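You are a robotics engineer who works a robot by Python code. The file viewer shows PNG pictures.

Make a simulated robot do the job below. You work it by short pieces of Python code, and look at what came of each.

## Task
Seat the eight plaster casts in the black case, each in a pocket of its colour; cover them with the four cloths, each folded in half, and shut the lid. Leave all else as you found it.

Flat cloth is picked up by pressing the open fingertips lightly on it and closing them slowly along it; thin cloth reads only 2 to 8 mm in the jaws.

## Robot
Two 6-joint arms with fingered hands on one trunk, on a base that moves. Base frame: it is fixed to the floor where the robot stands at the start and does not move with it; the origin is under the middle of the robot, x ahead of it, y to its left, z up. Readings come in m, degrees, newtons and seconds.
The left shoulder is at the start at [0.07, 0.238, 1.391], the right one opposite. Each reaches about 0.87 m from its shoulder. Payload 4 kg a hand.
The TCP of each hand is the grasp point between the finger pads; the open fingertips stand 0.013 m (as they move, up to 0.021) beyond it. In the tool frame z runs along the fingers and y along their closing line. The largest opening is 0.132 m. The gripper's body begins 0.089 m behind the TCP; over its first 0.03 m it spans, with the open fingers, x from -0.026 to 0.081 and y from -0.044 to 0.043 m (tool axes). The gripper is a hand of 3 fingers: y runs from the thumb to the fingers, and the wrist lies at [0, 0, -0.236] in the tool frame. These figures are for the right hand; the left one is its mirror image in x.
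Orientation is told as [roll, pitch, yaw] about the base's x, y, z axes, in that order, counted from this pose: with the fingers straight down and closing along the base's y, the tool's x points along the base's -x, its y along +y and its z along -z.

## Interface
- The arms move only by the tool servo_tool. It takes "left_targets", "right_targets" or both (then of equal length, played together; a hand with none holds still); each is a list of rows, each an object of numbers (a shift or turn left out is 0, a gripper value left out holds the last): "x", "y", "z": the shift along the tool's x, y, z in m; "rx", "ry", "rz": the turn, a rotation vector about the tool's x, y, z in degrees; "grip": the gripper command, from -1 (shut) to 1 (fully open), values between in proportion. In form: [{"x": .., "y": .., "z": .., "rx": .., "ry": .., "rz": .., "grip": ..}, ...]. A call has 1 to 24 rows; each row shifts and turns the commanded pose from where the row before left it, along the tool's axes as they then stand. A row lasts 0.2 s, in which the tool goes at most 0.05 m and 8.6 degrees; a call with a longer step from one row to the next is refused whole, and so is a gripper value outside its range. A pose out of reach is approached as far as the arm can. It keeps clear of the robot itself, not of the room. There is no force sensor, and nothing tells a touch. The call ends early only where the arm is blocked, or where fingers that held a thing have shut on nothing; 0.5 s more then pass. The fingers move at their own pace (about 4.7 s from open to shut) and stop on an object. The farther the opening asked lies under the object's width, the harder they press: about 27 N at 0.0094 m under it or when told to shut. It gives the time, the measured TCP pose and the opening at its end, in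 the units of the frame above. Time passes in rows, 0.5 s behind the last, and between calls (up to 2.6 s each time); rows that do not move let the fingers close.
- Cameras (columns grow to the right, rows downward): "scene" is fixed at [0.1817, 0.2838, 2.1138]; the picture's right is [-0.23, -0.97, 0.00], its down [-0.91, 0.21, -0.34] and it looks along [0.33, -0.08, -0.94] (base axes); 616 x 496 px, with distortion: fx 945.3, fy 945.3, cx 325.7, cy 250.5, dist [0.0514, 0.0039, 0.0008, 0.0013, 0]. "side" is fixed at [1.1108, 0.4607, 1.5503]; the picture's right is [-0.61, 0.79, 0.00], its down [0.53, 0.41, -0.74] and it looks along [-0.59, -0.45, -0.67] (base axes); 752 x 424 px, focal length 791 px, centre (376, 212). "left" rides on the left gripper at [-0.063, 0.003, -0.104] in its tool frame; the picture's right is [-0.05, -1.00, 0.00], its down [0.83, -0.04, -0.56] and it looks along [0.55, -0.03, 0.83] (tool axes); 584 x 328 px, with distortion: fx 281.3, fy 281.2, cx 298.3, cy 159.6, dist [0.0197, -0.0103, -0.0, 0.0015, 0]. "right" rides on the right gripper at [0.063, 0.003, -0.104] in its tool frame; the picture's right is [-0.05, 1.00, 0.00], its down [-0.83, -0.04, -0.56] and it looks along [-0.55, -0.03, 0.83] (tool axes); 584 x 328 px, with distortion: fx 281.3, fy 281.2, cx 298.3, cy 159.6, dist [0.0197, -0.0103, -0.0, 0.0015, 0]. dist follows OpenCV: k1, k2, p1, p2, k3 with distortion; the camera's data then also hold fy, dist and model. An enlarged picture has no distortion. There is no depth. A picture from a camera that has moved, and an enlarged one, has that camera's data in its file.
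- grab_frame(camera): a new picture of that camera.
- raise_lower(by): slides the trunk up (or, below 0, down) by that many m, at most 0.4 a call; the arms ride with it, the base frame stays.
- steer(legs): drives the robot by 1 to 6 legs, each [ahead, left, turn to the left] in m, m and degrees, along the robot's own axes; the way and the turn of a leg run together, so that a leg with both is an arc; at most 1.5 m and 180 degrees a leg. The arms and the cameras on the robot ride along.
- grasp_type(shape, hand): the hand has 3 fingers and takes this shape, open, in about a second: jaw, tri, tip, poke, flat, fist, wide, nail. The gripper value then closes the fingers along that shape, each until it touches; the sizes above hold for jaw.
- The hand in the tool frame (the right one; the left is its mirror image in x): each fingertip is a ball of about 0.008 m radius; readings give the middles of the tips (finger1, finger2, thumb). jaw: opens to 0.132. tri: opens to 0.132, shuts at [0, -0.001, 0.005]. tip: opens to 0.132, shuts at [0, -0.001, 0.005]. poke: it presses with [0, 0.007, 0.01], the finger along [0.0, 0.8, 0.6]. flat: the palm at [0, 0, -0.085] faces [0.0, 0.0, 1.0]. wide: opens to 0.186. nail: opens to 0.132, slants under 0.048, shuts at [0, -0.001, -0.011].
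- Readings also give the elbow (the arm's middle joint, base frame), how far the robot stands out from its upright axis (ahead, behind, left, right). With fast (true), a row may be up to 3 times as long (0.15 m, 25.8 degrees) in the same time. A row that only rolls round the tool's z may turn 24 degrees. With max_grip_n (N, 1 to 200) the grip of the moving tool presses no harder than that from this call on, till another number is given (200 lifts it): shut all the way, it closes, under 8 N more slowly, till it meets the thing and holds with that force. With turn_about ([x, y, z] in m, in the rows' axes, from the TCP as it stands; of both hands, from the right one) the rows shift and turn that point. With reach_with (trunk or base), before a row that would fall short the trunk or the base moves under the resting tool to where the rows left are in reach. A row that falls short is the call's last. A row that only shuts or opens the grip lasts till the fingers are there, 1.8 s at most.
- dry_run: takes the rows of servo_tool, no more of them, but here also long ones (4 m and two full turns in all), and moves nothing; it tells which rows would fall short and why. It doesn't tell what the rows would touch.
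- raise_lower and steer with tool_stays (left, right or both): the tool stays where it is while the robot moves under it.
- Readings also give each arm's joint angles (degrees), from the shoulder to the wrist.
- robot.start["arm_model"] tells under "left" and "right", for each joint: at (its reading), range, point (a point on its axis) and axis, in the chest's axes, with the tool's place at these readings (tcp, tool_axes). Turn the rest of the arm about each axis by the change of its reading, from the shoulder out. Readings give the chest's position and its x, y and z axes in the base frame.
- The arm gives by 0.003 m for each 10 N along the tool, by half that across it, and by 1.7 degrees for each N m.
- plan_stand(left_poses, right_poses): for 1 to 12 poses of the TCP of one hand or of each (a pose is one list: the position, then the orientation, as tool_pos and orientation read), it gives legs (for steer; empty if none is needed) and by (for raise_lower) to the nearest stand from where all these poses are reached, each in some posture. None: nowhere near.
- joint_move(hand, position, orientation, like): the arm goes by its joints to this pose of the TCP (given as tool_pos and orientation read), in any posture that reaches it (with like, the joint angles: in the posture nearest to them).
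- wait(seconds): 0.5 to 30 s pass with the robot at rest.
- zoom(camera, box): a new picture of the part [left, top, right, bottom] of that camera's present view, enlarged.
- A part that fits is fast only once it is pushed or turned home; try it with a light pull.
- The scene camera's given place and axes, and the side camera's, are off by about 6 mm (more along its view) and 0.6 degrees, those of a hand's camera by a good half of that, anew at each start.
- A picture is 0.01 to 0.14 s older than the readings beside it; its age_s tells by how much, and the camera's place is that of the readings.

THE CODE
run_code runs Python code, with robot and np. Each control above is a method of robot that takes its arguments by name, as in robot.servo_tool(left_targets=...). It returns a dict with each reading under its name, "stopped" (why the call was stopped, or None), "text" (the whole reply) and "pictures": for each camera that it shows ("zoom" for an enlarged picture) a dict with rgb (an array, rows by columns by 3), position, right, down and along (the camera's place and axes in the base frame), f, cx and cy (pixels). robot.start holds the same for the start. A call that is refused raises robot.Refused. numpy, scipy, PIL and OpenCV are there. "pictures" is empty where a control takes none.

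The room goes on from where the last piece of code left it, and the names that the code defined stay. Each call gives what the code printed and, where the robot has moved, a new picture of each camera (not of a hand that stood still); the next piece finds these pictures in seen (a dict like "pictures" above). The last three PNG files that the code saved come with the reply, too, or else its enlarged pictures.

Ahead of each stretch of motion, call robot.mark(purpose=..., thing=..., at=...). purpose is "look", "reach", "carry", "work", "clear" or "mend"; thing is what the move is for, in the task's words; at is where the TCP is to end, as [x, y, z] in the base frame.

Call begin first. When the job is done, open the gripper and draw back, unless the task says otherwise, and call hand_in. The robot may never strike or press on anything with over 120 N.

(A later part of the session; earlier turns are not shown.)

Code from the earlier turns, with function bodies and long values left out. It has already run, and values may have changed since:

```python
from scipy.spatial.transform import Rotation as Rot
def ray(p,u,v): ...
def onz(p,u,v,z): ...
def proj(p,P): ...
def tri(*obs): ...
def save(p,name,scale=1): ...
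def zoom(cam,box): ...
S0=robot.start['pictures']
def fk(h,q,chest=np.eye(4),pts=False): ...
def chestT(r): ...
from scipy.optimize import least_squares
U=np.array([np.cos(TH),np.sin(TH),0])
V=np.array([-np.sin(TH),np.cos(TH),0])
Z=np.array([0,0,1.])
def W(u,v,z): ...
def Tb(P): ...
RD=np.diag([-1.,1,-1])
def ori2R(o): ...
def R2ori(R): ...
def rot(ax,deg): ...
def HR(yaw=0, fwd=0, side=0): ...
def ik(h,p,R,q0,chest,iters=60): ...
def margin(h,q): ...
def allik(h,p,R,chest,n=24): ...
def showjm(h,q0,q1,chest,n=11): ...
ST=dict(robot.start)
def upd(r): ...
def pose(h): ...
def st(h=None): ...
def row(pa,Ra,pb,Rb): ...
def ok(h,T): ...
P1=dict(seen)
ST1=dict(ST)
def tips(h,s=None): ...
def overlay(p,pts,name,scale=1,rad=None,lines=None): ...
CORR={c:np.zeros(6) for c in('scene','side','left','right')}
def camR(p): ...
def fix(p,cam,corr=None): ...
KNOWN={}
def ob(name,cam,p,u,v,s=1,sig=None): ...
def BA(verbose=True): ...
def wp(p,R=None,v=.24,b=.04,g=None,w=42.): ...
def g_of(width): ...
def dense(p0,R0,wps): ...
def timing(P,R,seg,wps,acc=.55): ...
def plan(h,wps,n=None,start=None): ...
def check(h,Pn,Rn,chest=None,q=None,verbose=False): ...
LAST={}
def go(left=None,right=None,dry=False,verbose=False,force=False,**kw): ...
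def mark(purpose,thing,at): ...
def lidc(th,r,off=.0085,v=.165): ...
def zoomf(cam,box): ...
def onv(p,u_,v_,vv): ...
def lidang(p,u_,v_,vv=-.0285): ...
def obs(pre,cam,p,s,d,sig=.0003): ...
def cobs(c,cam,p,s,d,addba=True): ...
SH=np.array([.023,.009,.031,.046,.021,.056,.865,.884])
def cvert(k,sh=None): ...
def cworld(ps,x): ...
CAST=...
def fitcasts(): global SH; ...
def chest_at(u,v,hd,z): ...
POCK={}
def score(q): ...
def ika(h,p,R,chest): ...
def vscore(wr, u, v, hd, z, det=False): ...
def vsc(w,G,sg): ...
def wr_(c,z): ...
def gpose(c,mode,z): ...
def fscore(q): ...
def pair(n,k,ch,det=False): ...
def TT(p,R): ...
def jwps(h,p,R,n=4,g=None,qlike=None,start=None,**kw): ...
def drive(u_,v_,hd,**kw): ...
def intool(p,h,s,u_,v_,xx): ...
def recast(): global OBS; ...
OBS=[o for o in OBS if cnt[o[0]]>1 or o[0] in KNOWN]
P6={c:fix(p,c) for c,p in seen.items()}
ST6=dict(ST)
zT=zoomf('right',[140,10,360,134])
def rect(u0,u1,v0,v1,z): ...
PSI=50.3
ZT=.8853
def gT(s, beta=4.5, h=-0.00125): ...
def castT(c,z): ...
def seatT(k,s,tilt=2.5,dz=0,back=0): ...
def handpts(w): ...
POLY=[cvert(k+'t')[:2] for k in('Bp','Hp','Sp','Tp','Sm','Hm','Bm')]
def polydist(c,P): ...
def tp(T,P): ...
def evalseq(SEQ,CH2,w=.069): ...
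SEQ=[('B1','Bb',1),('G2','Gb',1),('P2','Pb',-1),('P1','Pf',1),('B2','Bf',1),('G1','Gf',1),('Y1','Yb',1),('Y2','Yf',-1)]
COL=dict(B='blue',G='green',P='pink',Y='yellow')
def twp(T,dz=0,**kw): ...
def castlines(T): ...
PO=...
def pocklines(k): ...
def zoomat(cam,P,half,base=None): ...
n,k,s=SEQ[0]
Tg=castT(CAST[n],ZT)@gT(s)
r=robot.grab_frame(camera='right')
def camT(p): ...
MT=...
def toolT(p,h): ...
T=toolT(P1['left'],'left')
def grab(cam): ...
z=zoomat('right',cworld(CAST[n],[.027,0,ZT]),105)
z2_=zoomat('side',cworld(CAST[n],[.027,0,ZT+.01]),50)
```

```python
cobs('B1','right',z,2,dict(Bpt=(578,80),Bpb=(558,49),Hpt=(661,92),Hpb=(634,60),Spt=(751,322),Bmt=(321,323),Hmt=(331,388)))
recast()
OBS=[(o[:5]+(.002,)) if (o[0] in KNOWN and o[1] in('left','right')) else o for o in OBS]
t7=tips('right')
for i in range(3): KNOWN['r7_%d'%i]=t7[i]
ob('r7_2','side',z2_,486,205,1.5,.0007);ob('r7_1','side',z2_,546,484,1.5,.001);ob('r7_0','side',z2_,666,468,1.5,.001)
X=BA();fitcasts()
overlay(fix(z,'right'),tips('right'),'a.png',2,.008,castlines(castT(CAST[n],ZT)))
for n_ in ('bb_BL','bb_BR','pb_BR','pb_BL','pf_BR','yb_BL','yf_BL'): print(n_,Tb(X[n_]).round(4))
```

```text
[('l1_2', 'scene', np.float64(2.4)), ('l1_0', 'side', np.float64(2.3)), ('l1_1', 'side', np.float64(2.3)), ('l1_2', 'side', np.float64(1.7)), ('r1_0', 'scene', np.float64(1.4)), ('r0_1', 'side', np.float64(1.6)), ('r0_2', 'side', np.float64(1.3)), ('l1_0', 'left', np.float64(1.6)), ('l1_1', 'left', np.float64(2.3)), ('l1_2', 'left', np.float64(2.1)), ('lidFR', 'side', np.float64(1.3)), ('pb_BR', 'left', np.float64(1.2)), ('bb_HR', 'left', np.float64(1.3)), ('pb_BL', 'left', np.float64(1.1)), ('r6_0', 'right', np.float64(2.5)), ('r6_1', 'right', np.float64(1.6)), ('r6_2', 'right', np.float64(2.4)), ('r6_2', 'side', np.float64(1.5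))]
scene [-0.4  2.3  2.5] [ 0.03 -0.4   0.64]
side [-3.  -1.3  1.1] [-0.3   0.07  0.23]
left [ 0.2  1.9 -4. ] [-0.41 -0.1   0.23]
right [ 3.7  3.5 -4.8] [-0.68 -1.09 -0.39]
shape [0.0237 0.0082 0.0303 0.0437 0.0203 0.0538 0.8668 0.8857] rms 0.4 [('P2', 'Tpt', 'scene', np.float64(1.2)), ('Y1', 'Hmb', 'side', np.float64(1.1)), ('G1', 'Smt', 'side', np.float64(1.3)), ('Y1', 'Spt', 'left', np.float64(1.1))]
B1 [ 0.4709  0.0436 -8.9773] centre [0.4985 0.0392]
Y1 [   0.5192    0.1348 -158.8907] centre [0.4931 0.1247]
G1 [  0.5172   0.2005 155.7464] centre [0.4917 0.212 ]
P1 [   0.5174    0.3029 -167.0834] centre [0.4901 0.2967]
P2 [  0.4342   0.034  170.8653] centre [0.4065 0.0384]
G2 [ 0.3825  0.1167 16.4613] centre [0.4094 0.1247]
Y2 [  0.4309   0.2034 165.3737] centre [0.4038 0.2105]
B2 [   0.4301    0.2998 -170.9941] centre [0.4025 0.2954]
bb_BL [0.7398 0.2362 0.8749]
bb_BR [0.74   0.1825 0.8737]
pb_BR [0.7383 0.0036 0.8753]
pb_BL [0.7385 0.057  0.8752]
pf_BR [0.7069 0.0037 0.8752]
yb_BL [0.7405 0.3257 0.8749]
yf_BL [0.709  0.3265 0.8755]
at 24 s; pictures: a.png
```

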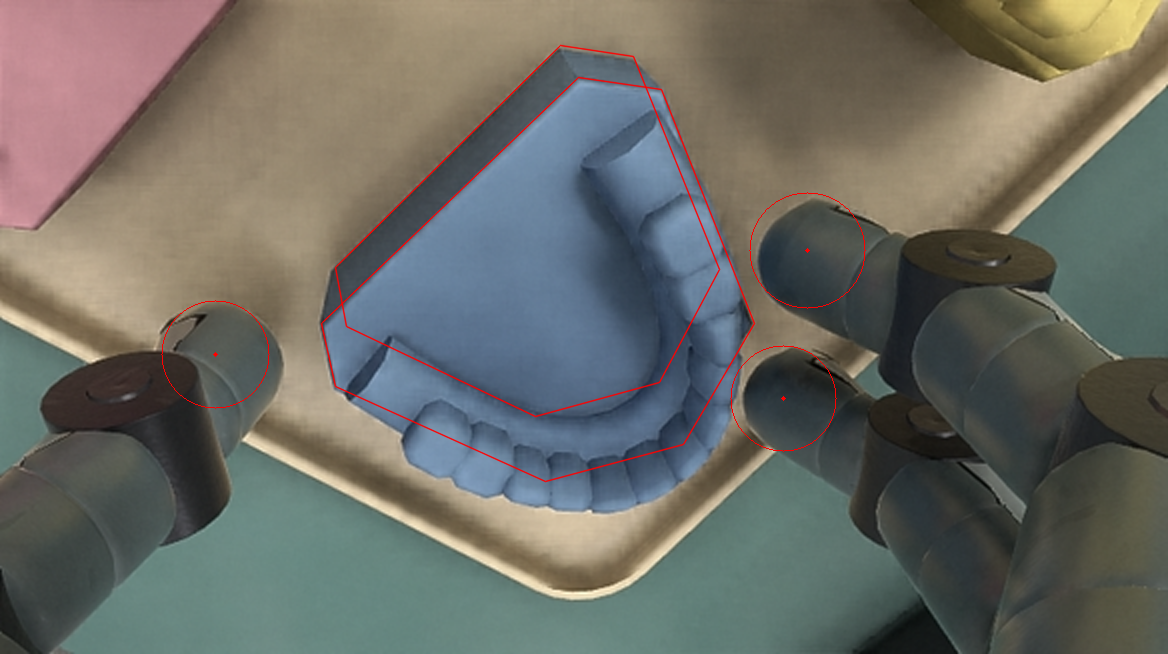

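```python
CORR['right']=np.r_[np.array([-.8,4.6,-4.1])/1000,np.radians([-.27,-.34,-.29])]
from scipy.ndimage import map_coordinates, gaussian_filter
def samp(im,uv): return np.stack([map_coordinates(im[...,c],[uv[...,1],uv[...,0]],order=1,mode='nearest') for c in range(3)],-1)
def edgefit(p,T0,edges,dof=(0,1,5),rng=(14,7,4),kind='cast',prior=None):
    im=gaussian_filter(np.asarray(p['rgb'],float),(0.8,0.8,0));H_,W_=im.shape[:2]
    A=[];D=[]
    for a,b in edges:
        m=max(4,int(np.linalg.norm(b-a)/.001))
        for t in np.linspace(.12,.88,m): A.append(a+(b-a)*t);D.append((b-a)/np.linalg.norm(b-a))
    A=np.array(A);D=np.array(D);x=np.zeros(len(dof));piv=np.array([.025,0,0])
    def Tx(x):
        f=np.zeros(6);f[list(dof)]=x;R=Rot.from_rotvec(f[3:]*.03).as_matrix();return T0@TT(piv-R@piv+f[:3]*.001,R)
    for r_ in rng:
        T=Tx(x);uv=proj(p,tp(T,A));t=proj(p,tp(T,A+D*.001))-uv;t/=np.linalg.norm(t,axis=1)[:,None];nn=np.c_[-t[:,1],t[:,0]]
        if kind=='pocket':
            c=proj(p,tp(T,piv[None]))[0];nn*=np.sign(((uv-c)*nn).sum(1))[:,None]
        ks=np.arange(-r_,r_+.01,.25);S=uv[:,None]+ks[None,:,None]*nn[:,None]
        a=samp(im,S+nn[:,None]);b=samp(im,S-nn[:,None])
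        if kind=='pocket':
            g=(b-a).mean(-1);bi=samp(im,S-3*nn[:,None]);g=g*(np.ptp(bi,axis=-1)<.22*bi.max(-1))*(bi.mean(-1)>.6*np.percentile(bi.mean(-1).max(1),70))
        else: g=np.linalg.norm(a-b,axis=-1)
        j=(g*np.exp(-(ks/r_)**2*.5)).argmax(1);gm=g[np.arange(len(j)),j];tg=uv+ks[j][:,None]*nn
        good=(gm>(14 if kind=='pocket' else 5))&(uv[:,0]>2)&(uv[:,0]<W_-3)&(uv[:,1]>2)&(uv[:,1]<H_-3)
        def res(x):
            e=((proj(p,tp(Tx(x),A[good]))-tg[good])*nn[good]).sum(1);return np.r_[e,x*(.05 if prior is None else prior)]
        s=least_squares(res,x,loss='cauchy',f_scale=max(.7,r_/5));x=s.x
    e=np.abs(s.fun[:good.sum()])
    print(kind,'fit',dict(zip([['a','l','z','ra','rl','yaw'][d] for d in dof],np.round(x*[1 if d<3 else 1.72 for d in dof],1).tolist())),'inl',int((e<1).sum()),'of',len(A))
    return Tx(x)
def castedges(p,T):
    c=np.linalg.inv(T)@np.r_[p['position'],1];E=[]
    for i in range(7):
        a=np.r_[POLY[i],0];b=np.r_[POLY[(i+1)%7],0];nrm=np.array([-(b-a)[1],(b-a)[0],0]);nrm/=np.linalg.norm(nrm)
        v=c[:3]-(a+b)/2;f=nrm@v/np.linalg.norm(v)
        if i in(0,5,6) or f>.1: E.append((a,b))
        if f>.15: E.append((a-[0,0,.019],b-[0,0,.019]))
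    return E
def fitcast(p,T0,**kw): return edgefit(p,T0,castedges(p,T0),**kw)
def fitpock(p,k,T0=None,**kw):
    T0=castT(POCK[k],.8745) if T0 is None else T0
    c=np.linalg.inv(T0)@np.r_[p['position'],1];E=[]
    for i in range(7):
        a=np.r_[PO[i],0];b=np.r_[PO[i+1],0];E.append((a,b))
    return edgefit(p,T0,E,kind='pocket',**kw)
def pl_(T): return [tp(T,np.c_[PO,np.zeros(8)])]
z=fix(z,'right');Tc=fitcast(z,castT(CAST[n],ZT));Tc6=fitcast(z,Tc,dof=(0,1,2,3,4,5),rng=(4,3))
overlay(z,tips('right'),'a.png',2,.008,castlines(Tc))
print((tp(np.linalg.inv(Tc),tips('right'))*1000).round(1))
print((np.linalg.inv(Tc@gT(1))@TT(*pose('right')))[:3,3]*1000)
```

```text
cast fit {'a': -1.6, 'l': -2.6, 'yaw': 0.3} inl 124 of 124
cast fit {'a': 0.1, 'l': -0.0, 'z': -0.3, 'ra': -0.0, 'rl': 0.3, 'yaw': 0.0} inl 124 of 124
[[ 40.5  34.5   1.2]
 [ 58.6  18.8   1.4]
 [ -4.7 -38.7  -5.5]]
[-0.3806 -0.7904  1.1237]
at 24 s; pictures: a.png
```

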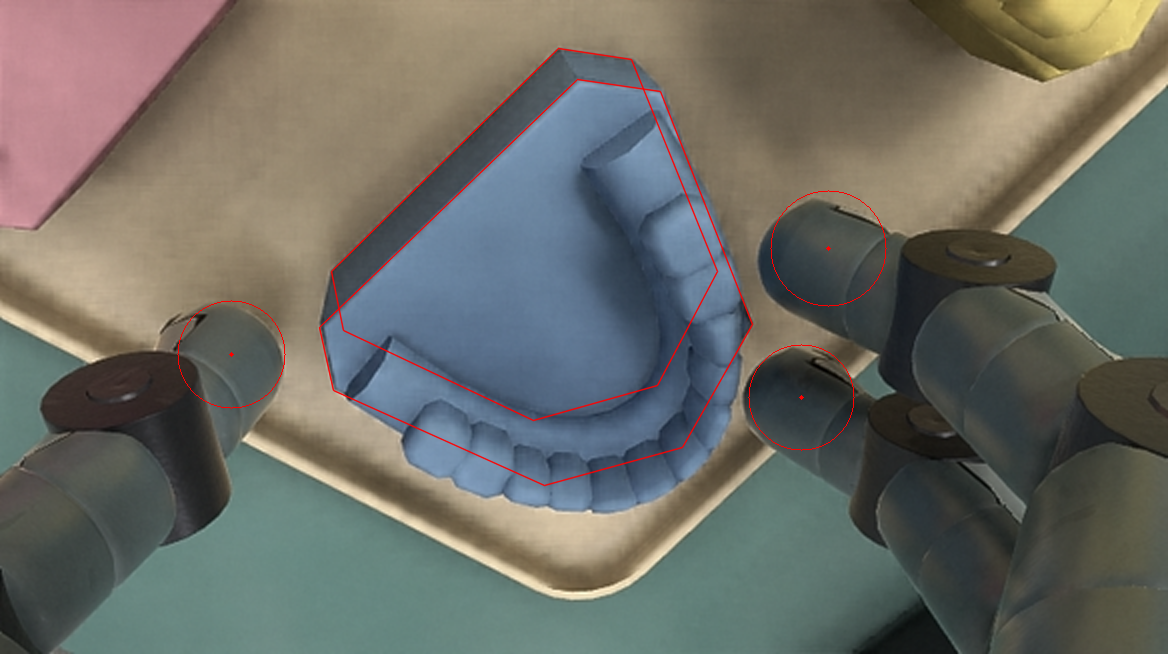

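```python
def grip(h,g,n=1,**kw):
    r=upd(robot.servo_tool(**{h+'_targets':[dict(grip=float(g))]*n},**kw));print(h,'w',ST[h+'_gripper_width'],'t',ST['t'],ST[h+'_fingertips']);return r
grip('right',-1,max_grip_n=10)
z=zoomat('right',cworld(CAST[n],[.027,0,ZT]),105);Tc6=fitcast(z,Tc,dof=(0,1,2,3,4,5));overlay(z,tips('right'),'a.png',2,.008,castlines(Tc6))
print((tp(np.linalg.inv(Tc6),tips('right'))*1000).round(1));st('right')
```

```text
right w 0.0525 t 25.1 [[0.0118, 0.0343, 0.0049], [-0.0124, 0.0349, 0.0052], [0.0006, -0.0349, 0.0045]]
cast fit {'a': 0.5, 'l': -1.6, 'z': -4.5, 'ra': 0.1, 'rl': 0.8, 'yaw': -0.1} inl 119 of 124
[[ 34.5  29.5   4.9]
 [ 53.6  14.6   5. ]
 [ -0.9 -30.7  -0.7]]
right T [0.4897 0.0317 0.8878] ori [4.7, 0.0, -41.3] w 0.0525 q [-33.7, 31.0, 0.0, 110.4, 28.1, -69.8, -21.1]
t 25.1 base [0.1356, 0.3554, 17.2] chest [0.1362, 0.3516, 1.4802]
at 25 s; pictures: scene, right, side, a.png
```

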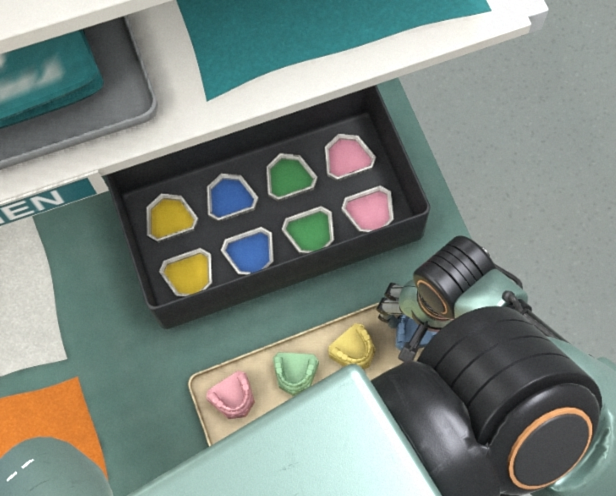

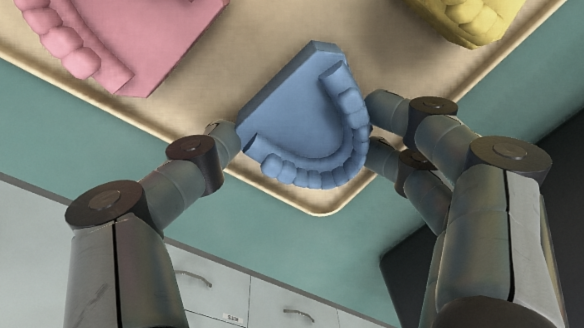

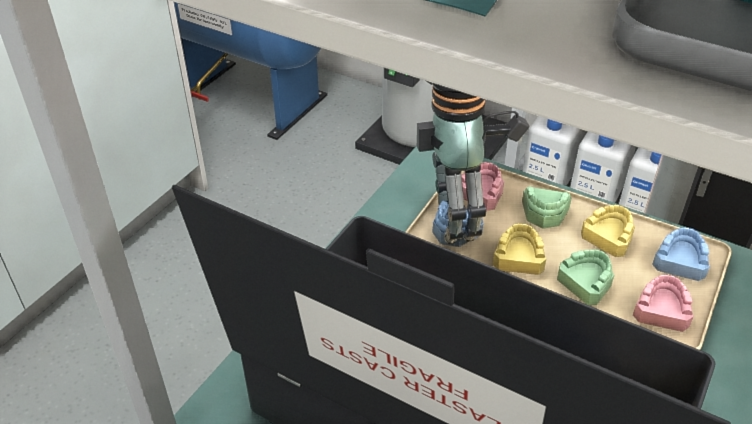

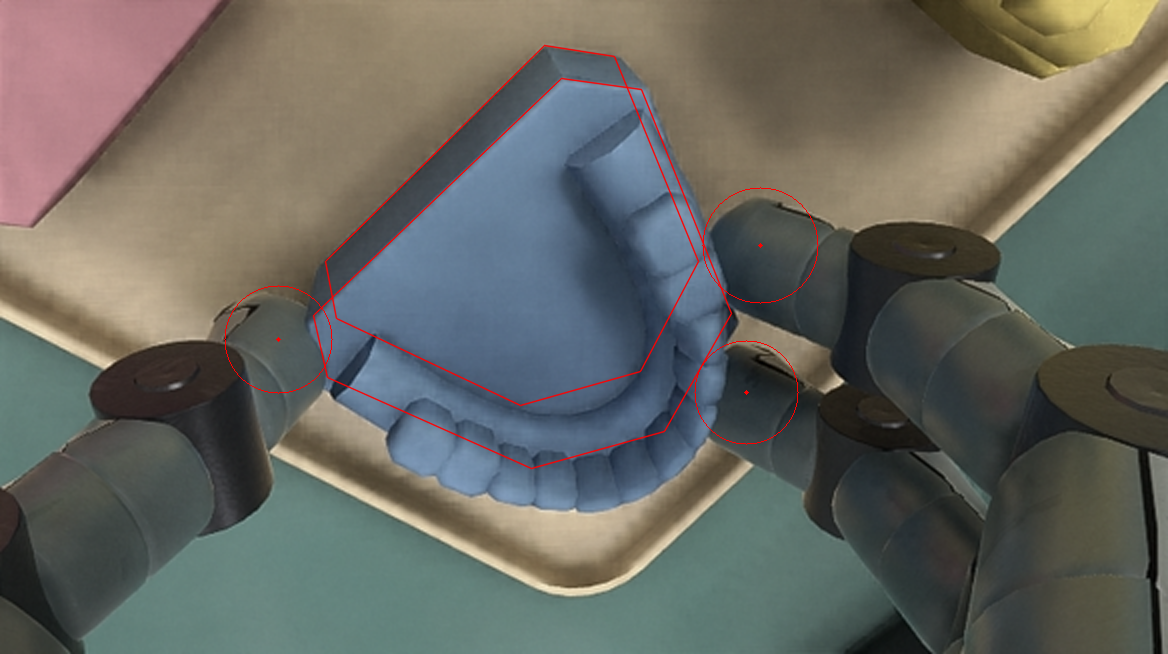

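```python
Tc=fitcast(z,Tc);Tc=fitcast(z,Tc,rng=(5,3))
INH=np.linalg.inv(Tc)@TT(*pose('right'))   # tool in the cast's frame
print((tp(np.linalg.inv(Tc),tips('right'))*1000).round(1))
def carry(k,s,INH,hover=.026,zc=1.003,via=None,dry=False):
    p0,R0=pose('right');T1=seatT(k,s,dz=hover,back=.005)@INH;T2=seatT(k,s,dz=0,back=.012)@INH
    a=Tb(p0);b=Tb(T2[:3,3]);f=np.clip((.555-a[0])/(b[0]-a[0]),.15,1)
    ch=chestT(ST);qa=ika('right',p0,R0,ch);qb=ika('right',T1[:3,3],T1[:3,:3],ch)
    def yawof(R): return np.degrees(np.arctan2(R[:,1]@V,R[:,1]@U))
    dy=(yawof(T1[:3,:3])-yawof(R0)+180)%360-180
    if abs(dy+(qb[6]-qa[6]))>180: dy-=360*np.sign(dy)
    Rr=lambda t: rot(Z,dy*t)@R0
    m=a+(b-a)*f;m[2]=zc;e=b.copy();e[2]=zc
    big=abs(dy)>60
    w=[wp(p0+[0,0,.035],R0,v=.12,b=.012)]+(via or [])+[wp(W(*m),Rr(.5),b=.03),wp(W(*e),T1[:3,:3],b=.025),twp(T1,v=.12)]
    return go(right=w,dry=dry)
mark('carry','a blue plaster cast to its blue pocket',(seatT(k,s)@INH)[:3,3])
carry(k,s,INH)
def look(k,INH,name='a.png'):
    Tc=TT(*pose('right'))@np.linalg.inv(INH)
    z=zoomat('right',(tp(Tc,np.array([[.025,0,0]]))[0]+cworld(POCK[k],[.025,0,.8745]))/2,115)
    Tc2=fitcast(z,Tc,dof=(0,1,2,3,4,5),rng=(6,4,3),prior=np.array([.3,.3,1.,.5,.5,.3]));Tk=fitpock(z,k,rng=(20,10,5,3))
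    overlay(z,None,name,2,lines=castlines(Tc2)+pl_(Tk));return z,Tc2,Tk
z,Tc2,Tk=look(k,INH)
```

```text
cast fit {'a': -0.6, 'l': -1.4, 'yaw': -0.1} inl 114 of 124
cast fit {'a': -0.0, 'l': -0.0, 'yaw': 0.0} inl 115 of 124
[[ 35.7  29.3   0.4]
 [ 54.7  14.3   0.2]
 [  0.2 -31.   -4.8]]
right 14 rows; ik err 0.0000 margin 12 q2min 1 q4min 65 |q6|min 72 step 9 shelf 0.117 end [ 22.   1.   0.  65.   6. -82. -41.]
right at [0.7634 0.202  0.9148] err mm [0.  0.6 0.3] w 0.0525 t 28.5
cast fit {'a': 1.3, 'l': -0.2, 'z': -5.2, 'ra': -0.5, 'rl': 0.3, 'yaw': -0.1} inl 120 of 124
pocket fit {'a': 0.5, 'l': -3.8, 'yaw': 0.1} inl 122 of 225
at 29 s; pictures: scene, right, side, a.png
```

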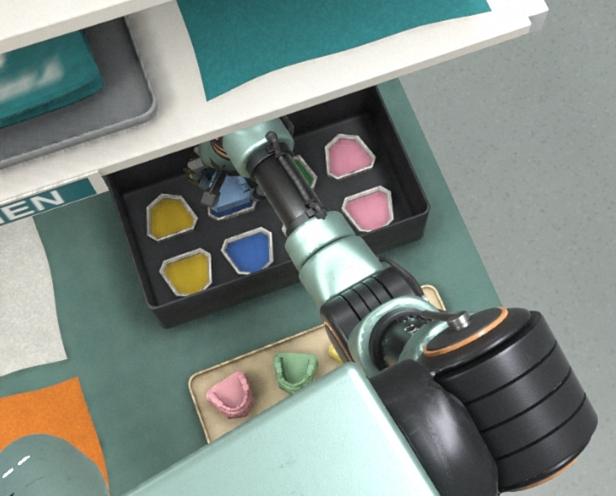

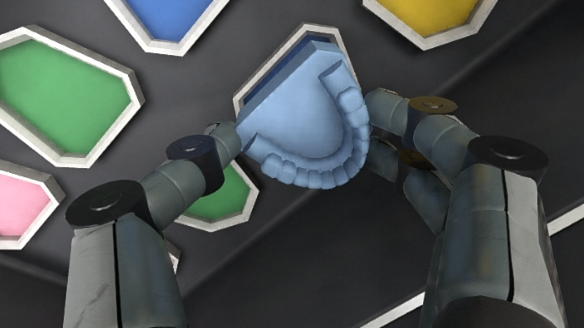

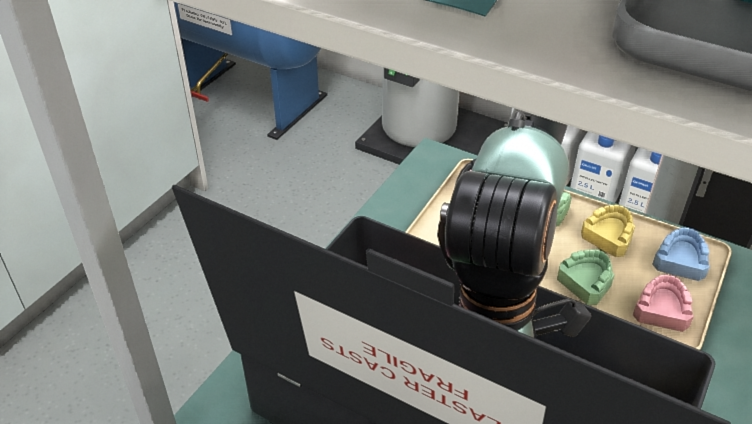

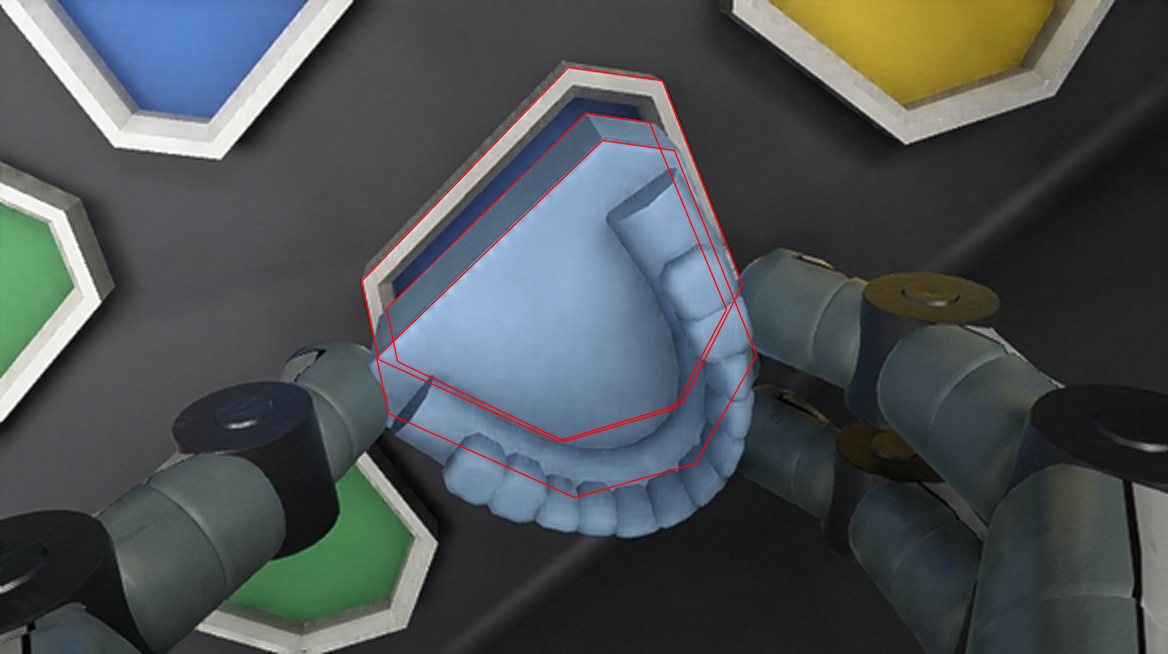

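```python
def castedges(p,T,skip=()):
    c=np.linalg.inv(T)@np.r_[p['position'],1];E=[]
    for i in range(7):
        if i in skip: continue
        a=np.r_[POLY[i],0];b=np.r_[POLY[(i+1)%7],0];nrm=np.array([-(b-a)[1],(b-a)[0],0]);nrm/=np.linalg.norm(nrm)
        v=c[:3]-(a+b)/2;f=nrm@v/np.linalg.norm(v)
        if i in(0,5,6) or f>.1: E.append((a,b))
        if f>.15: E.append((a-[0,0,.019],b-[0,0,.019]))
    return E
def fitcast(p,T0,skip=(),**kw): return edgefit(p,T0,castedges(p,T0,skip),**kw)
def fitpocks(p,k,T0=None,**kw):
    Tk=castT(POCK[k],.8745);T0=Tk if T0 is None else T0;E=[]
    for m in POCK:
        M=np.linalg.inv(Tk)@castT(POCK[m],.8745)
        if np.linalg.norm(M[:3,3]-[.02,0,0])<.125:
            P=tp(M,np.c_[PO,np.zeros(8)]);E+=[(P[i],P[i+1]) for i in range(7)]
    return edgefit(p,T0,E,kind='pocket',**kw)
def look(k,s,INH,name='a.png'):
    Tc=TT(*pose('right'))@np.linalg.inv(INH)
    z=zoomat('right',(tp(Tc,np.array([[.025,0,0]]))[0]+cworld(POCK[k],[.025,0,.8745]))/2,125)
    Tc2=fitcast(z,Tc,skip=(5,) if s>0 else (0,),rng=(7,4,3));Tk=fitpock(z,k,rng=(20,10,5,3));Tk2=fitpocks(z,k,Tk,dof=(0,1,2,5),rng=(6,4,3))
    overlay(z,None,name,2,lines=castlines(Tc2)+pl_(Tk)+sum([pl_(Tk2@np.linalg.inv(castT(POCK[k],.8745))@castT(POCK[m],.8745)) for m in POCK if abs(POCK[m][1]-POCK[k][1])<.1 and m!=k],[]));return z,Tc2,Tk,Tk2
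z,Tc2,Tk,Tk2=look(k,s,INH)
```

```text
cast fit {'a': 0.1, 'l': 0.0, 'yaw': 0.1} inl 114 of 114
pocket fit {'a': 0.5, 'l': -3.7, 'yaw': 0.2} inl 121 of 225
pocket fit {'a': 0.2, 'l': 0.1, 'z': -0.6, 'yaw': 0.1} inl 194 of 1350
at 29 s; pictures: a.png
```

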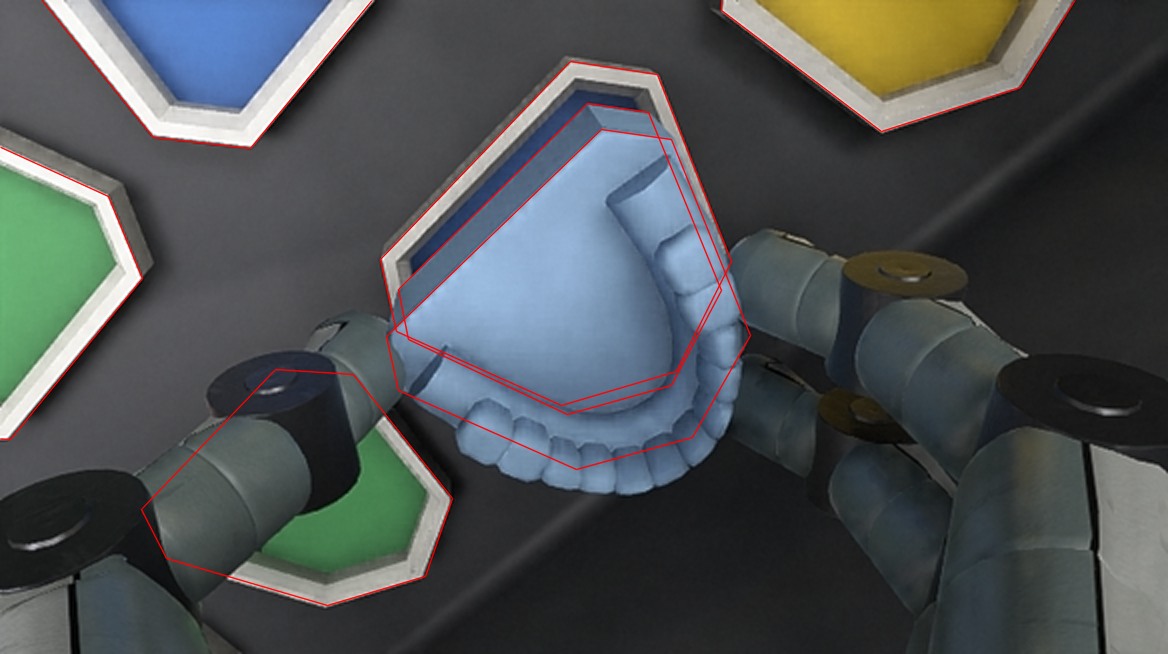

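```python
def seatM(s,tilt,dz,back=0):
    d=np.array([np.cos(np.radians(PSI)),s*np.sin(np.radians(PSI)),0]);piv=np.array([.0041,-s*.027,-.019])
    R=rot(np.cross(d,Z),tilt);return TT(piv-R@piv+[0,0,dz+.0105]-back*d,R)
def seat(k,s,Tc2,Tk2,tilt=1.5):
    I=np.linalg.inv(Tc2)@TT(*pose('right'));zt=tp(np.linalg.inv(Tc2),tips('right'))[2,2]
    dz=max(.001,-zt-.0022);print('thumb z',round(zt*1000,1),'dz',round(dz*1000,1))
    go(right=[twp(Tk2@seatM(s,tilt,.013)@I,v=.08,b=.004),twp(Tk2@seatM(s,tilt,dz)@I,v=.03)])
    Tc=TT(*pose('right'))@np.linalg.inv(I);print('cast in pocket frame',((np.linalg.inv(Tk2)@Tc)@[.025,0,-.0105,1]-[.025,0,0,0])[:3]*1000)
    return I
I=seat(k,s,Tc2,Tk2)
z,Tc3,Tk,Tk3=look(k,s,I)
print(((np.linalg.inv(Tk3)@Tc3)@[.025,0,-.0105,1]-[.025,0,0,0])[:3]*1000)
```

```text
thumb z -4.8 dz 2.6
right 3 rows; ik err 0.0000 margin 24 q2min 1 q4min 57 |q6|min 77 step 2 shelf 0.205 end [ 25.   1.   0.  57.   5. -77. -41.]
right at [0.7678 0.2015 0.89  ] err mm [ 0.2 -0.4 -0.3] w 0.0525 t 29.4
cast in pocket frame [ 0.1377 -0.5825  3.2502]
cast fit {'a': -0.1, 'l': 0.0, 'yaw': -0.0} inl 114 of 114
pocket fit {'a': -0.0, 'l': -3.8, 'yaw': 0.2} inl 101 of 225
pocket fit {'a': -0.5, 'l': -0.3, 'z': 1.7, 'yaw': -1.0} inl 136 of 1350
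[ 1.2443 -0.1217  0.962 ]
at 29 s; pictures: scene, right, side, a.png
```

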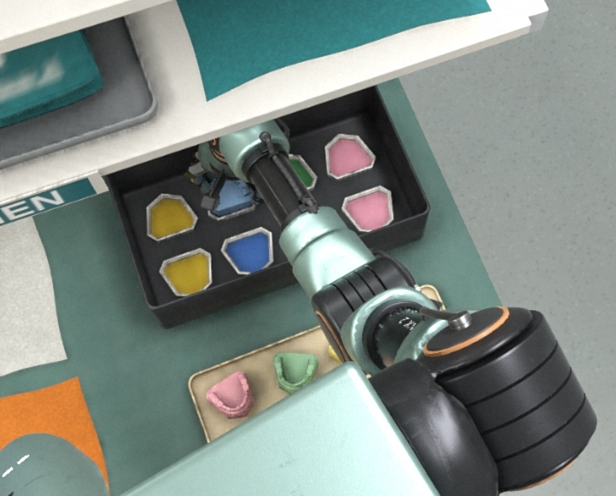

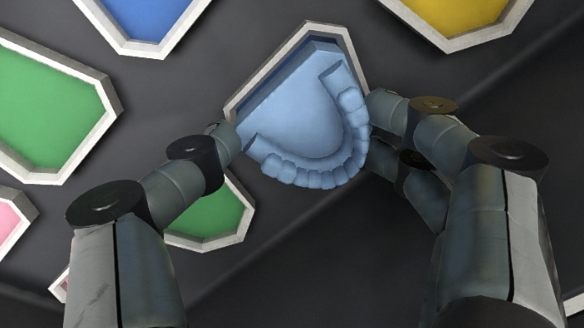

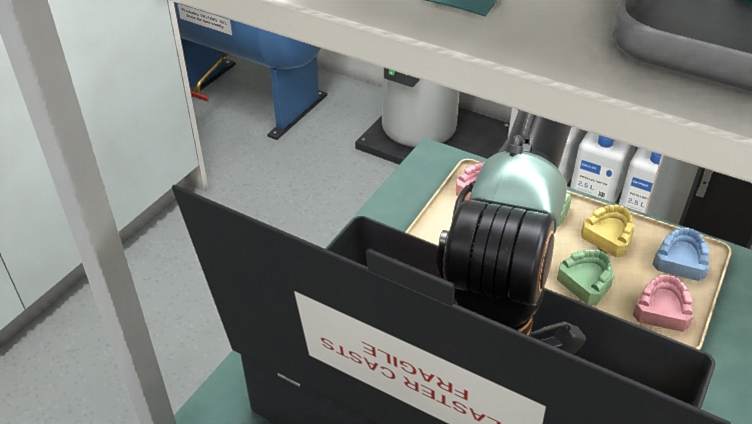

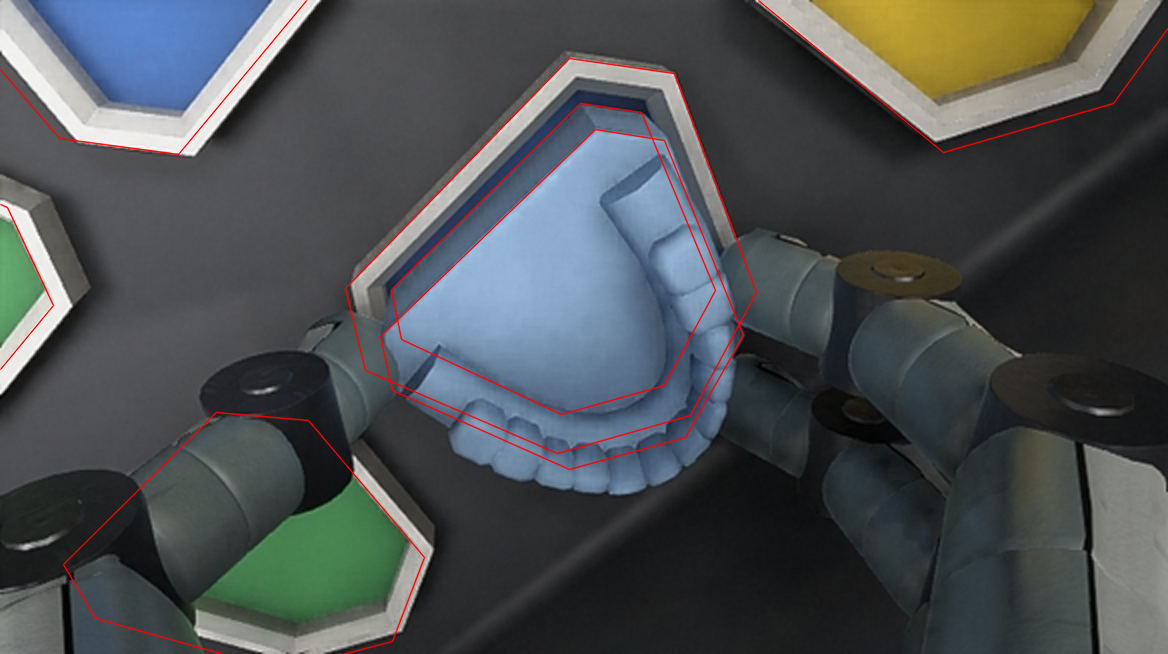

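```python
def fitall(z,k):
    Tk=fitpock(z,k,rng=(20,10,5,3));return fitpocks(z,k,Tk,dof=(0,1,2,5),rng=(14,9,6,4,3),prior=np.array([.1,.1,.1,.3]))
Tk3=fitall(z,k)
overlay(z,None,'a.png',2,lines=castlines(Tc3)+sum([pl_(Tk3@np.linalg.inv(castT(POCK[k],.8745))@castT(POCK[m],.8745)) for m in POCK if abs(POCK[m][1]-POCK[k][1])<.1],[]))
print(((np.linalg.inv(Tk3)@Tc3)@[.025,0,-.0105,1]-[.025,0,0,0])[:3]*1000, tp(np.linalg.inv(Tk3),tips('right'))*1000)
```

```text
pocket fit {'a': -0.0, 'l': -3.8, 'yaw': 0.2} inl 101 of 225
pocket fit {'a': -1.0, 'l': -0.3, 'z': 1.5, 'yaw': -2.4} inl 124 of 1350
[ 1.743  -0.0847  1.1732] [[ 36.4572  30.4979  11.7609]
 [ 55.7602  15.0818  12.6555]
 [  3.1964 -32.1564   5.7904]]
at 29 s; pictures: a.png
```

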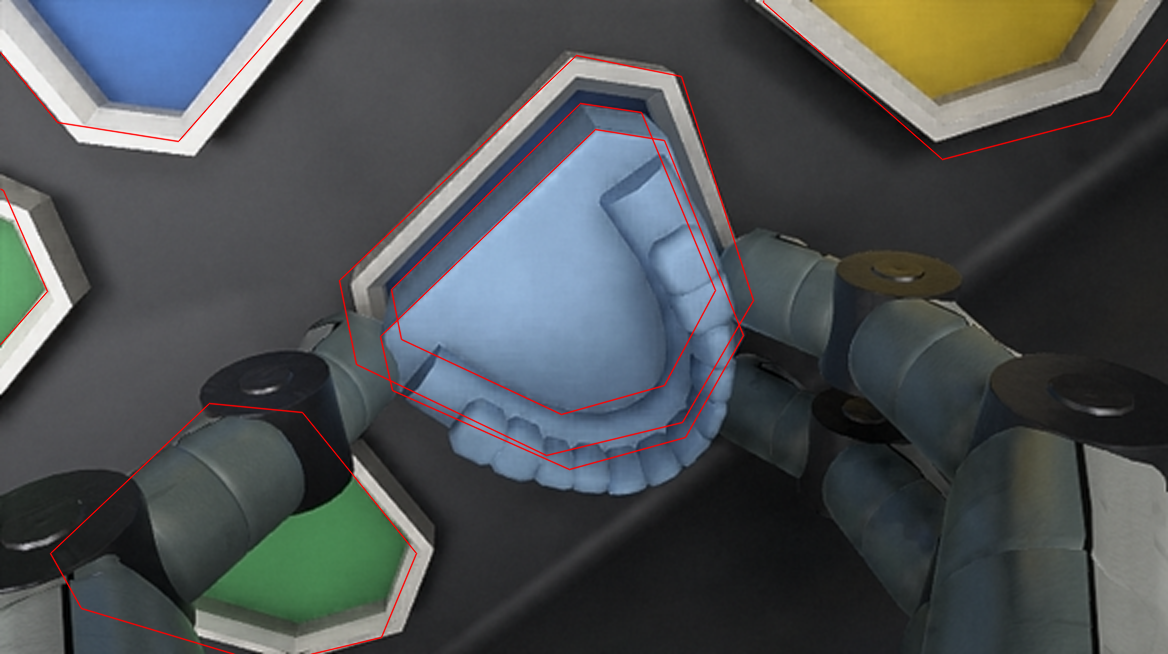

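```python
def edgefit(p,T0,edges,dof=(0,1,5),rng=(14,7,4),kind='cast',prior=None):
    im=gaussian_filter(np.asarray(p['rgb'],float),(0.8,0.8,0));H_,W_=im.shape[:2]
    A=[];D=[]
    for a,b in edges:
        m=max(4,int(np.linalg.norm(b-a)/.001))
        for t in np.linspace(.12,.88,m): A.append(a+(b-a)*t);D.append((b-a)/np.linalg.norm(b-a))
    A=np.array(A);D=np.array(D);x=np.zeros(len(dof));piv=np.array([.025,0,0])
    def Tx(x):
        f=np.zeros(6);f[list(dof)]=x;R=Rot.from_rotvec(f[3:]*.03).as_matrix();return T0@TT(piv-R@piv+f[:3]*.001,R)
    for r_ in rng:
        T=Tx(x);uv=proj(p,tp(T,A));t=proj(p,tp(T,A+D*.001))-uv;t/=np.linalg.norm(t,axis=1)[:,None];nn=np.c_[t[:,1],-t[:,0]]
        ks=np.arange(-r_,r_+.01,.25);S=uv[:,None]+ks[None,:,None]*nn[:,None]
        a=samp(im,S+nn[:,None]);b=samp(im,S-nn[:,None])
        ins=(uv[:,0]>2)&(uv[:,0]<W_-3)&(uv[:,1]>2)&(uv[:,1]<H_-3)
        if kind=='pocket':
            g=(b-a).mean(-1);bi=samp(im,S-3*nn[:,None]);g=g*(np.ptp(bi,axis=-1)<.22*bi.max(-1))*(bi.mean(-1)>.6*np.percentile(bi[ins].mean(-1).max(1),80))
        else: g=np.linalg.norm(a-b,axis=-1)
        j=(g*np.exp(-(ks/r_)**2*.5)).argmax(1);gm=g[np.arange(len(j)),j];tg=uv+ks[j][:,None]*nn
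        good=(gm>(14 if kind=='pocket' else 5))&ins
        def res(x):
            e=((proj(p,tp(Tx(x),A[good]))-tg[good])*nn[good]).sum(1);return np.r_[e,x*(.05 if prior is None else prior)]
        s=least_squares(res,x,loss='cauchy',f_scale=max(.7,r_/5));x=s.x
    e=np.abs(s.fun[:good.sum()])
    print(kind,'fit',dict(zip([['a','l','z','ra','rl','yaw'][d] for d in dof],np.round(x*[1 if d<3 else 1.72 for d in dof],1).tolist())),'inl',int((e<1).sum()),'of',int(ins.sum()))
    return Tx(x)
def alllines(k,T): return sum([pl_(T@np.linalg.inv(castT(POCK[k],.8745))@castT(POCK[m],.8745)) for m in POCK if abs(POCK[m][1]-POCK[k][1])<.1],[])
Tk3=fitall(z,k)
overlay(z,None,'a.png',2,lines=castlines(Tc3)+alllines(k,Tk3))
print(((np.linalg.inv(Tk3)@Tc3)@[.025,0,-.0105,1]-[.025,0,0,0])[:3]*1000, tp(np.linalg.inv(Tk3),tips('right'))*1000)
```

```text
pocket fit {'a': -0.0, 'l': -3.8, 'yaw': 0.2} inl 100 of 225
pocket fit {'a': 0.4, 'l': 0.2, 'z': -2.2, 'yaw': -0.0} inl 358 of 614
[ 0.3377 -0.6162  4.836 ] [[ 36.3249  29.5323  15.4236]
 [ 54.9649  13.3209  16.3183]
 [  0.4678 -31.6731   9.4532]]
at 29 s; pictures: a.png
```

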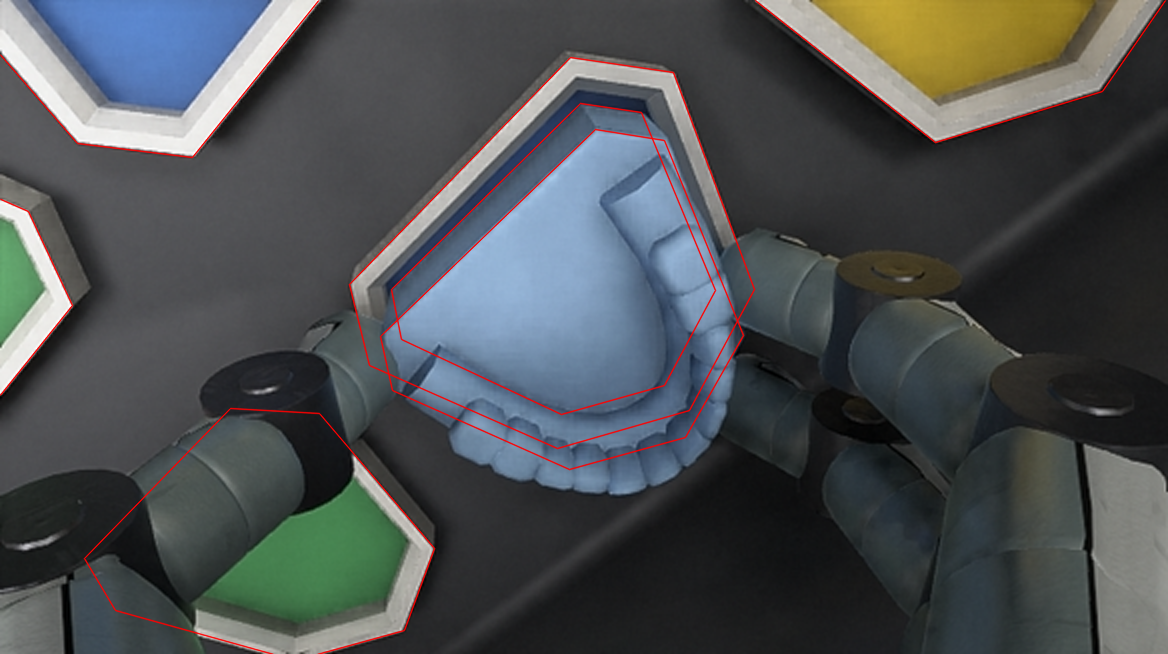

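```python
def release(down=0.,w=.066,h='right'):
    p0,R0=pose(h);rows=([row(p0,R0,p0-[0,0,down],R0)] if down else [])+[dict(grip=g_of(w))]
    upd(robot.servo_tool(**{h+'_targets':rows}));print('w',ST[h+'_gripper_width'],'t',ST['t'])
mark('clear','the seated blue cast',pose('right')[0]+[0,0,.11])
release(.0018)
def seated(k,name='a.png'):
    z=zoomat('right',cworld(POCK[k],[.025,0,.88]),125);Tk=fitall(z,k)
    Tc=fitcast(z,Tk@TT([0,0,.0105],np.eye(3)),rng=(10,6,4));Tc=fitcast(z,Tc,dof=(0,1,2,3,4,5),rng=(4,3),prior=np.array([.2,.2,.3,.3,.3,.2]))
    M=np.linalg.inv(Tk)@Tc;print('seated offset mm',((M@[.025,0,-.0105,1]-[.025,0,0,0])[:3]*1000).round(1),'turn',np.degrees(Rot.from_matrix(M[:3,:3]).as_rotvec()).round(1))
    overlay(z,None,name,2,lines=castlines(Tc)+pl_(Tk))
seated(k)
```

```text
w 0.0655 t 30.7
pocket fit {'a': 0.7, 'l': -3.5, 'yaw': 0.1} inl 105 of 225
pocket fit {'a': 0.1, 'l': 0.0, 'z': -0.4, 'yaw': 0.1} inl 338 of 573
cast fit {'a': 0.8, 'l': -0.2, 'yaw': -0.1} inl 77 of 124
cast fit {'a': 0.3, 'l': -0.4, 'z': -2.4, 'ra': -1.9, 'rl': 3.6, 'yaw': -0.5} inl 123 of 124
seated offset mm [ 0.4 -1.  -2.4] turn [-1.9  3.6 -0.6]
at 31 s; pictures: scene, right, side, a.png
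```

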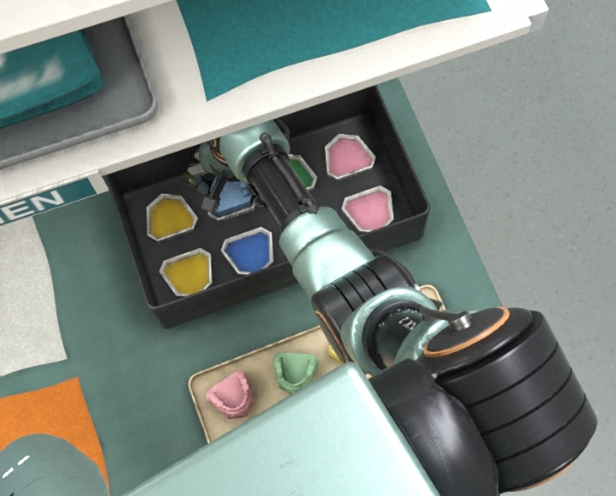

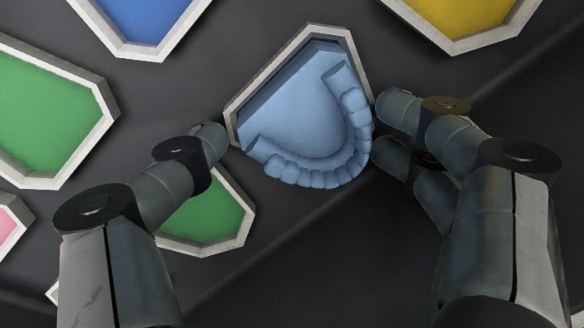

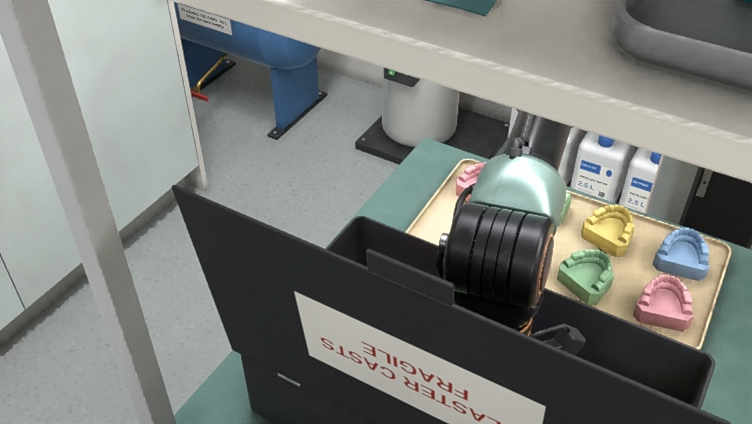

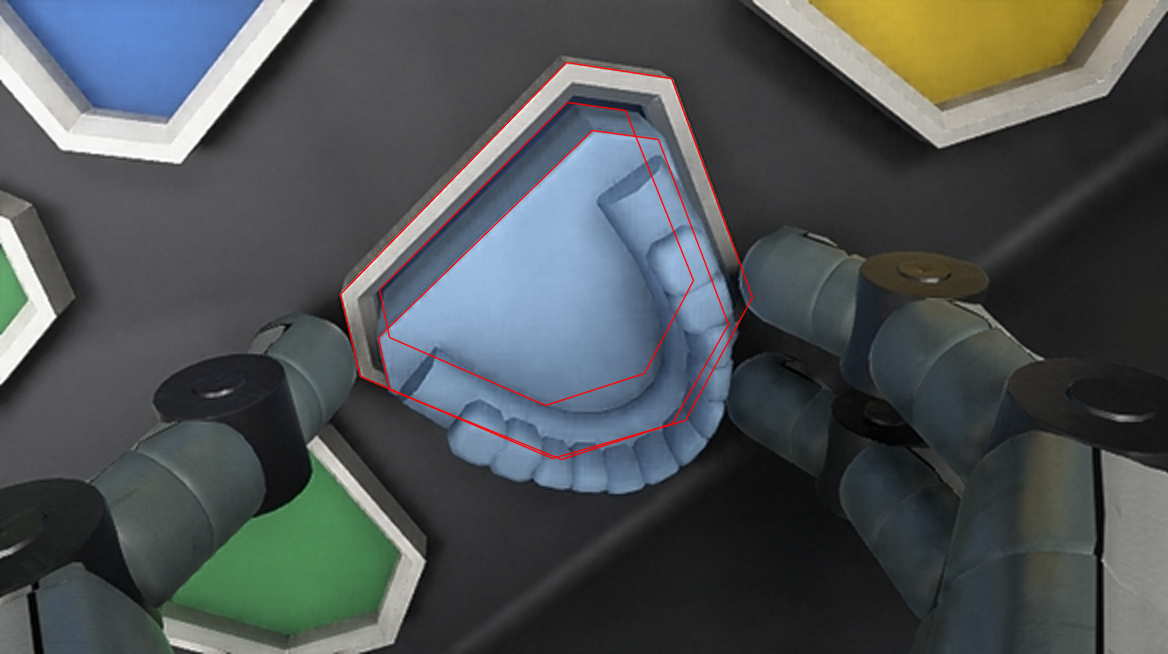

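```python
def gT(s,beta=4.5,h=-.0008):
    d=np.array([np.cos(np.radians(PSI)),s*np.sin(np.radians(PSI)),0]);S=np.array([SH[3],s*SH[4],0])
    mid=S+d*(.0021-.0347)+[0,0,h]
    R=rot(Z,s*PSI-90)@RD;R=rot(np.cross(d,Z),beta)@R
    return TT(mid-R@[0,-.0006,.0048],R)
def yawof(R): return np.degrees(np.arctan2(R[:,1]@V,R[:,1]@U))
def turn(p0,R0,p1,R1):
    ch=chestT(ST);qa=ika('right',p0,R0,ch);qb=ika('right',p1,R1,ch);dy=(yawof(R1)-yawof(R0)+180)%360-180
    if abs(dy+(qb[6]-qa[6]))>180: dy-=360*np.sign(dy)
    return dy
def tonext(n,s,kprev,hover=.032,zc=.995,w=.066,dry=False):
    p0,R0=pose('right');Tg=castT(CAST[n],ZT)@gT(s);a=Tb(p0);b=Tb(Tg[:3,3])
    dy=turn(p0,R0,Tg[:3,3],Tg[:3,:3]);y0=R0[:,1]*[1,1,0]
    up=p0+[0,0,.035]-.004*y0;top=p0-.012*y0;top[2]=zc
    f=np.clip((a[0]-.57)/(a[0]-b[0]),.1,.85);m=a+(b-a)*f;m[2]=zc-.005
    wl=[wp(up,R0,v=.15,b=.015),wp(top,R0,b=.025),wp(W(*m),rot(Z,dy*.55)@R0,b=.04,g=g_of(w)),twp(Tg,hover)]
    mark('reach','a %s plaster cast'%COL[n[0]],Tg[:3,3]);return go(right=wl,dry=dry)
def aim(n,s,name='a.png'):
    z=zoomat('right',cworld(CAST[n],[.027,0,ZT]),95);Tc=fitcast(z,castT(CAST[n],ZT),rng=(22,12,7,4));overlay(z,None,name,2,lines=castlines(Tc));return Tc
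n,k,s=SEQ[1]
tonext(n,s,'Bb');Tc=aim(n,s)
zz=zoomf('scene',[180,150,300,250]);save(zz,'b.png',1.5)
```

```text
right 12 rows; ik err 0.0000 margin 12 q2min 1 q4min 61 |q6|min 79 step 13 shelf 0.126 end [-44.  10.   0. 126.  10. -79. -51.]
right at [0.4053 0.1172 0.9223] err mm [-0.6 -1.6  1. ] w 0.0659 t 33.5
cast fit {'a': -2.5, 'l': -2.7, 'yaw': -0.0} inl 114 of 114
at 34 s; pictures: scene, right, side, a.png, b.png
```

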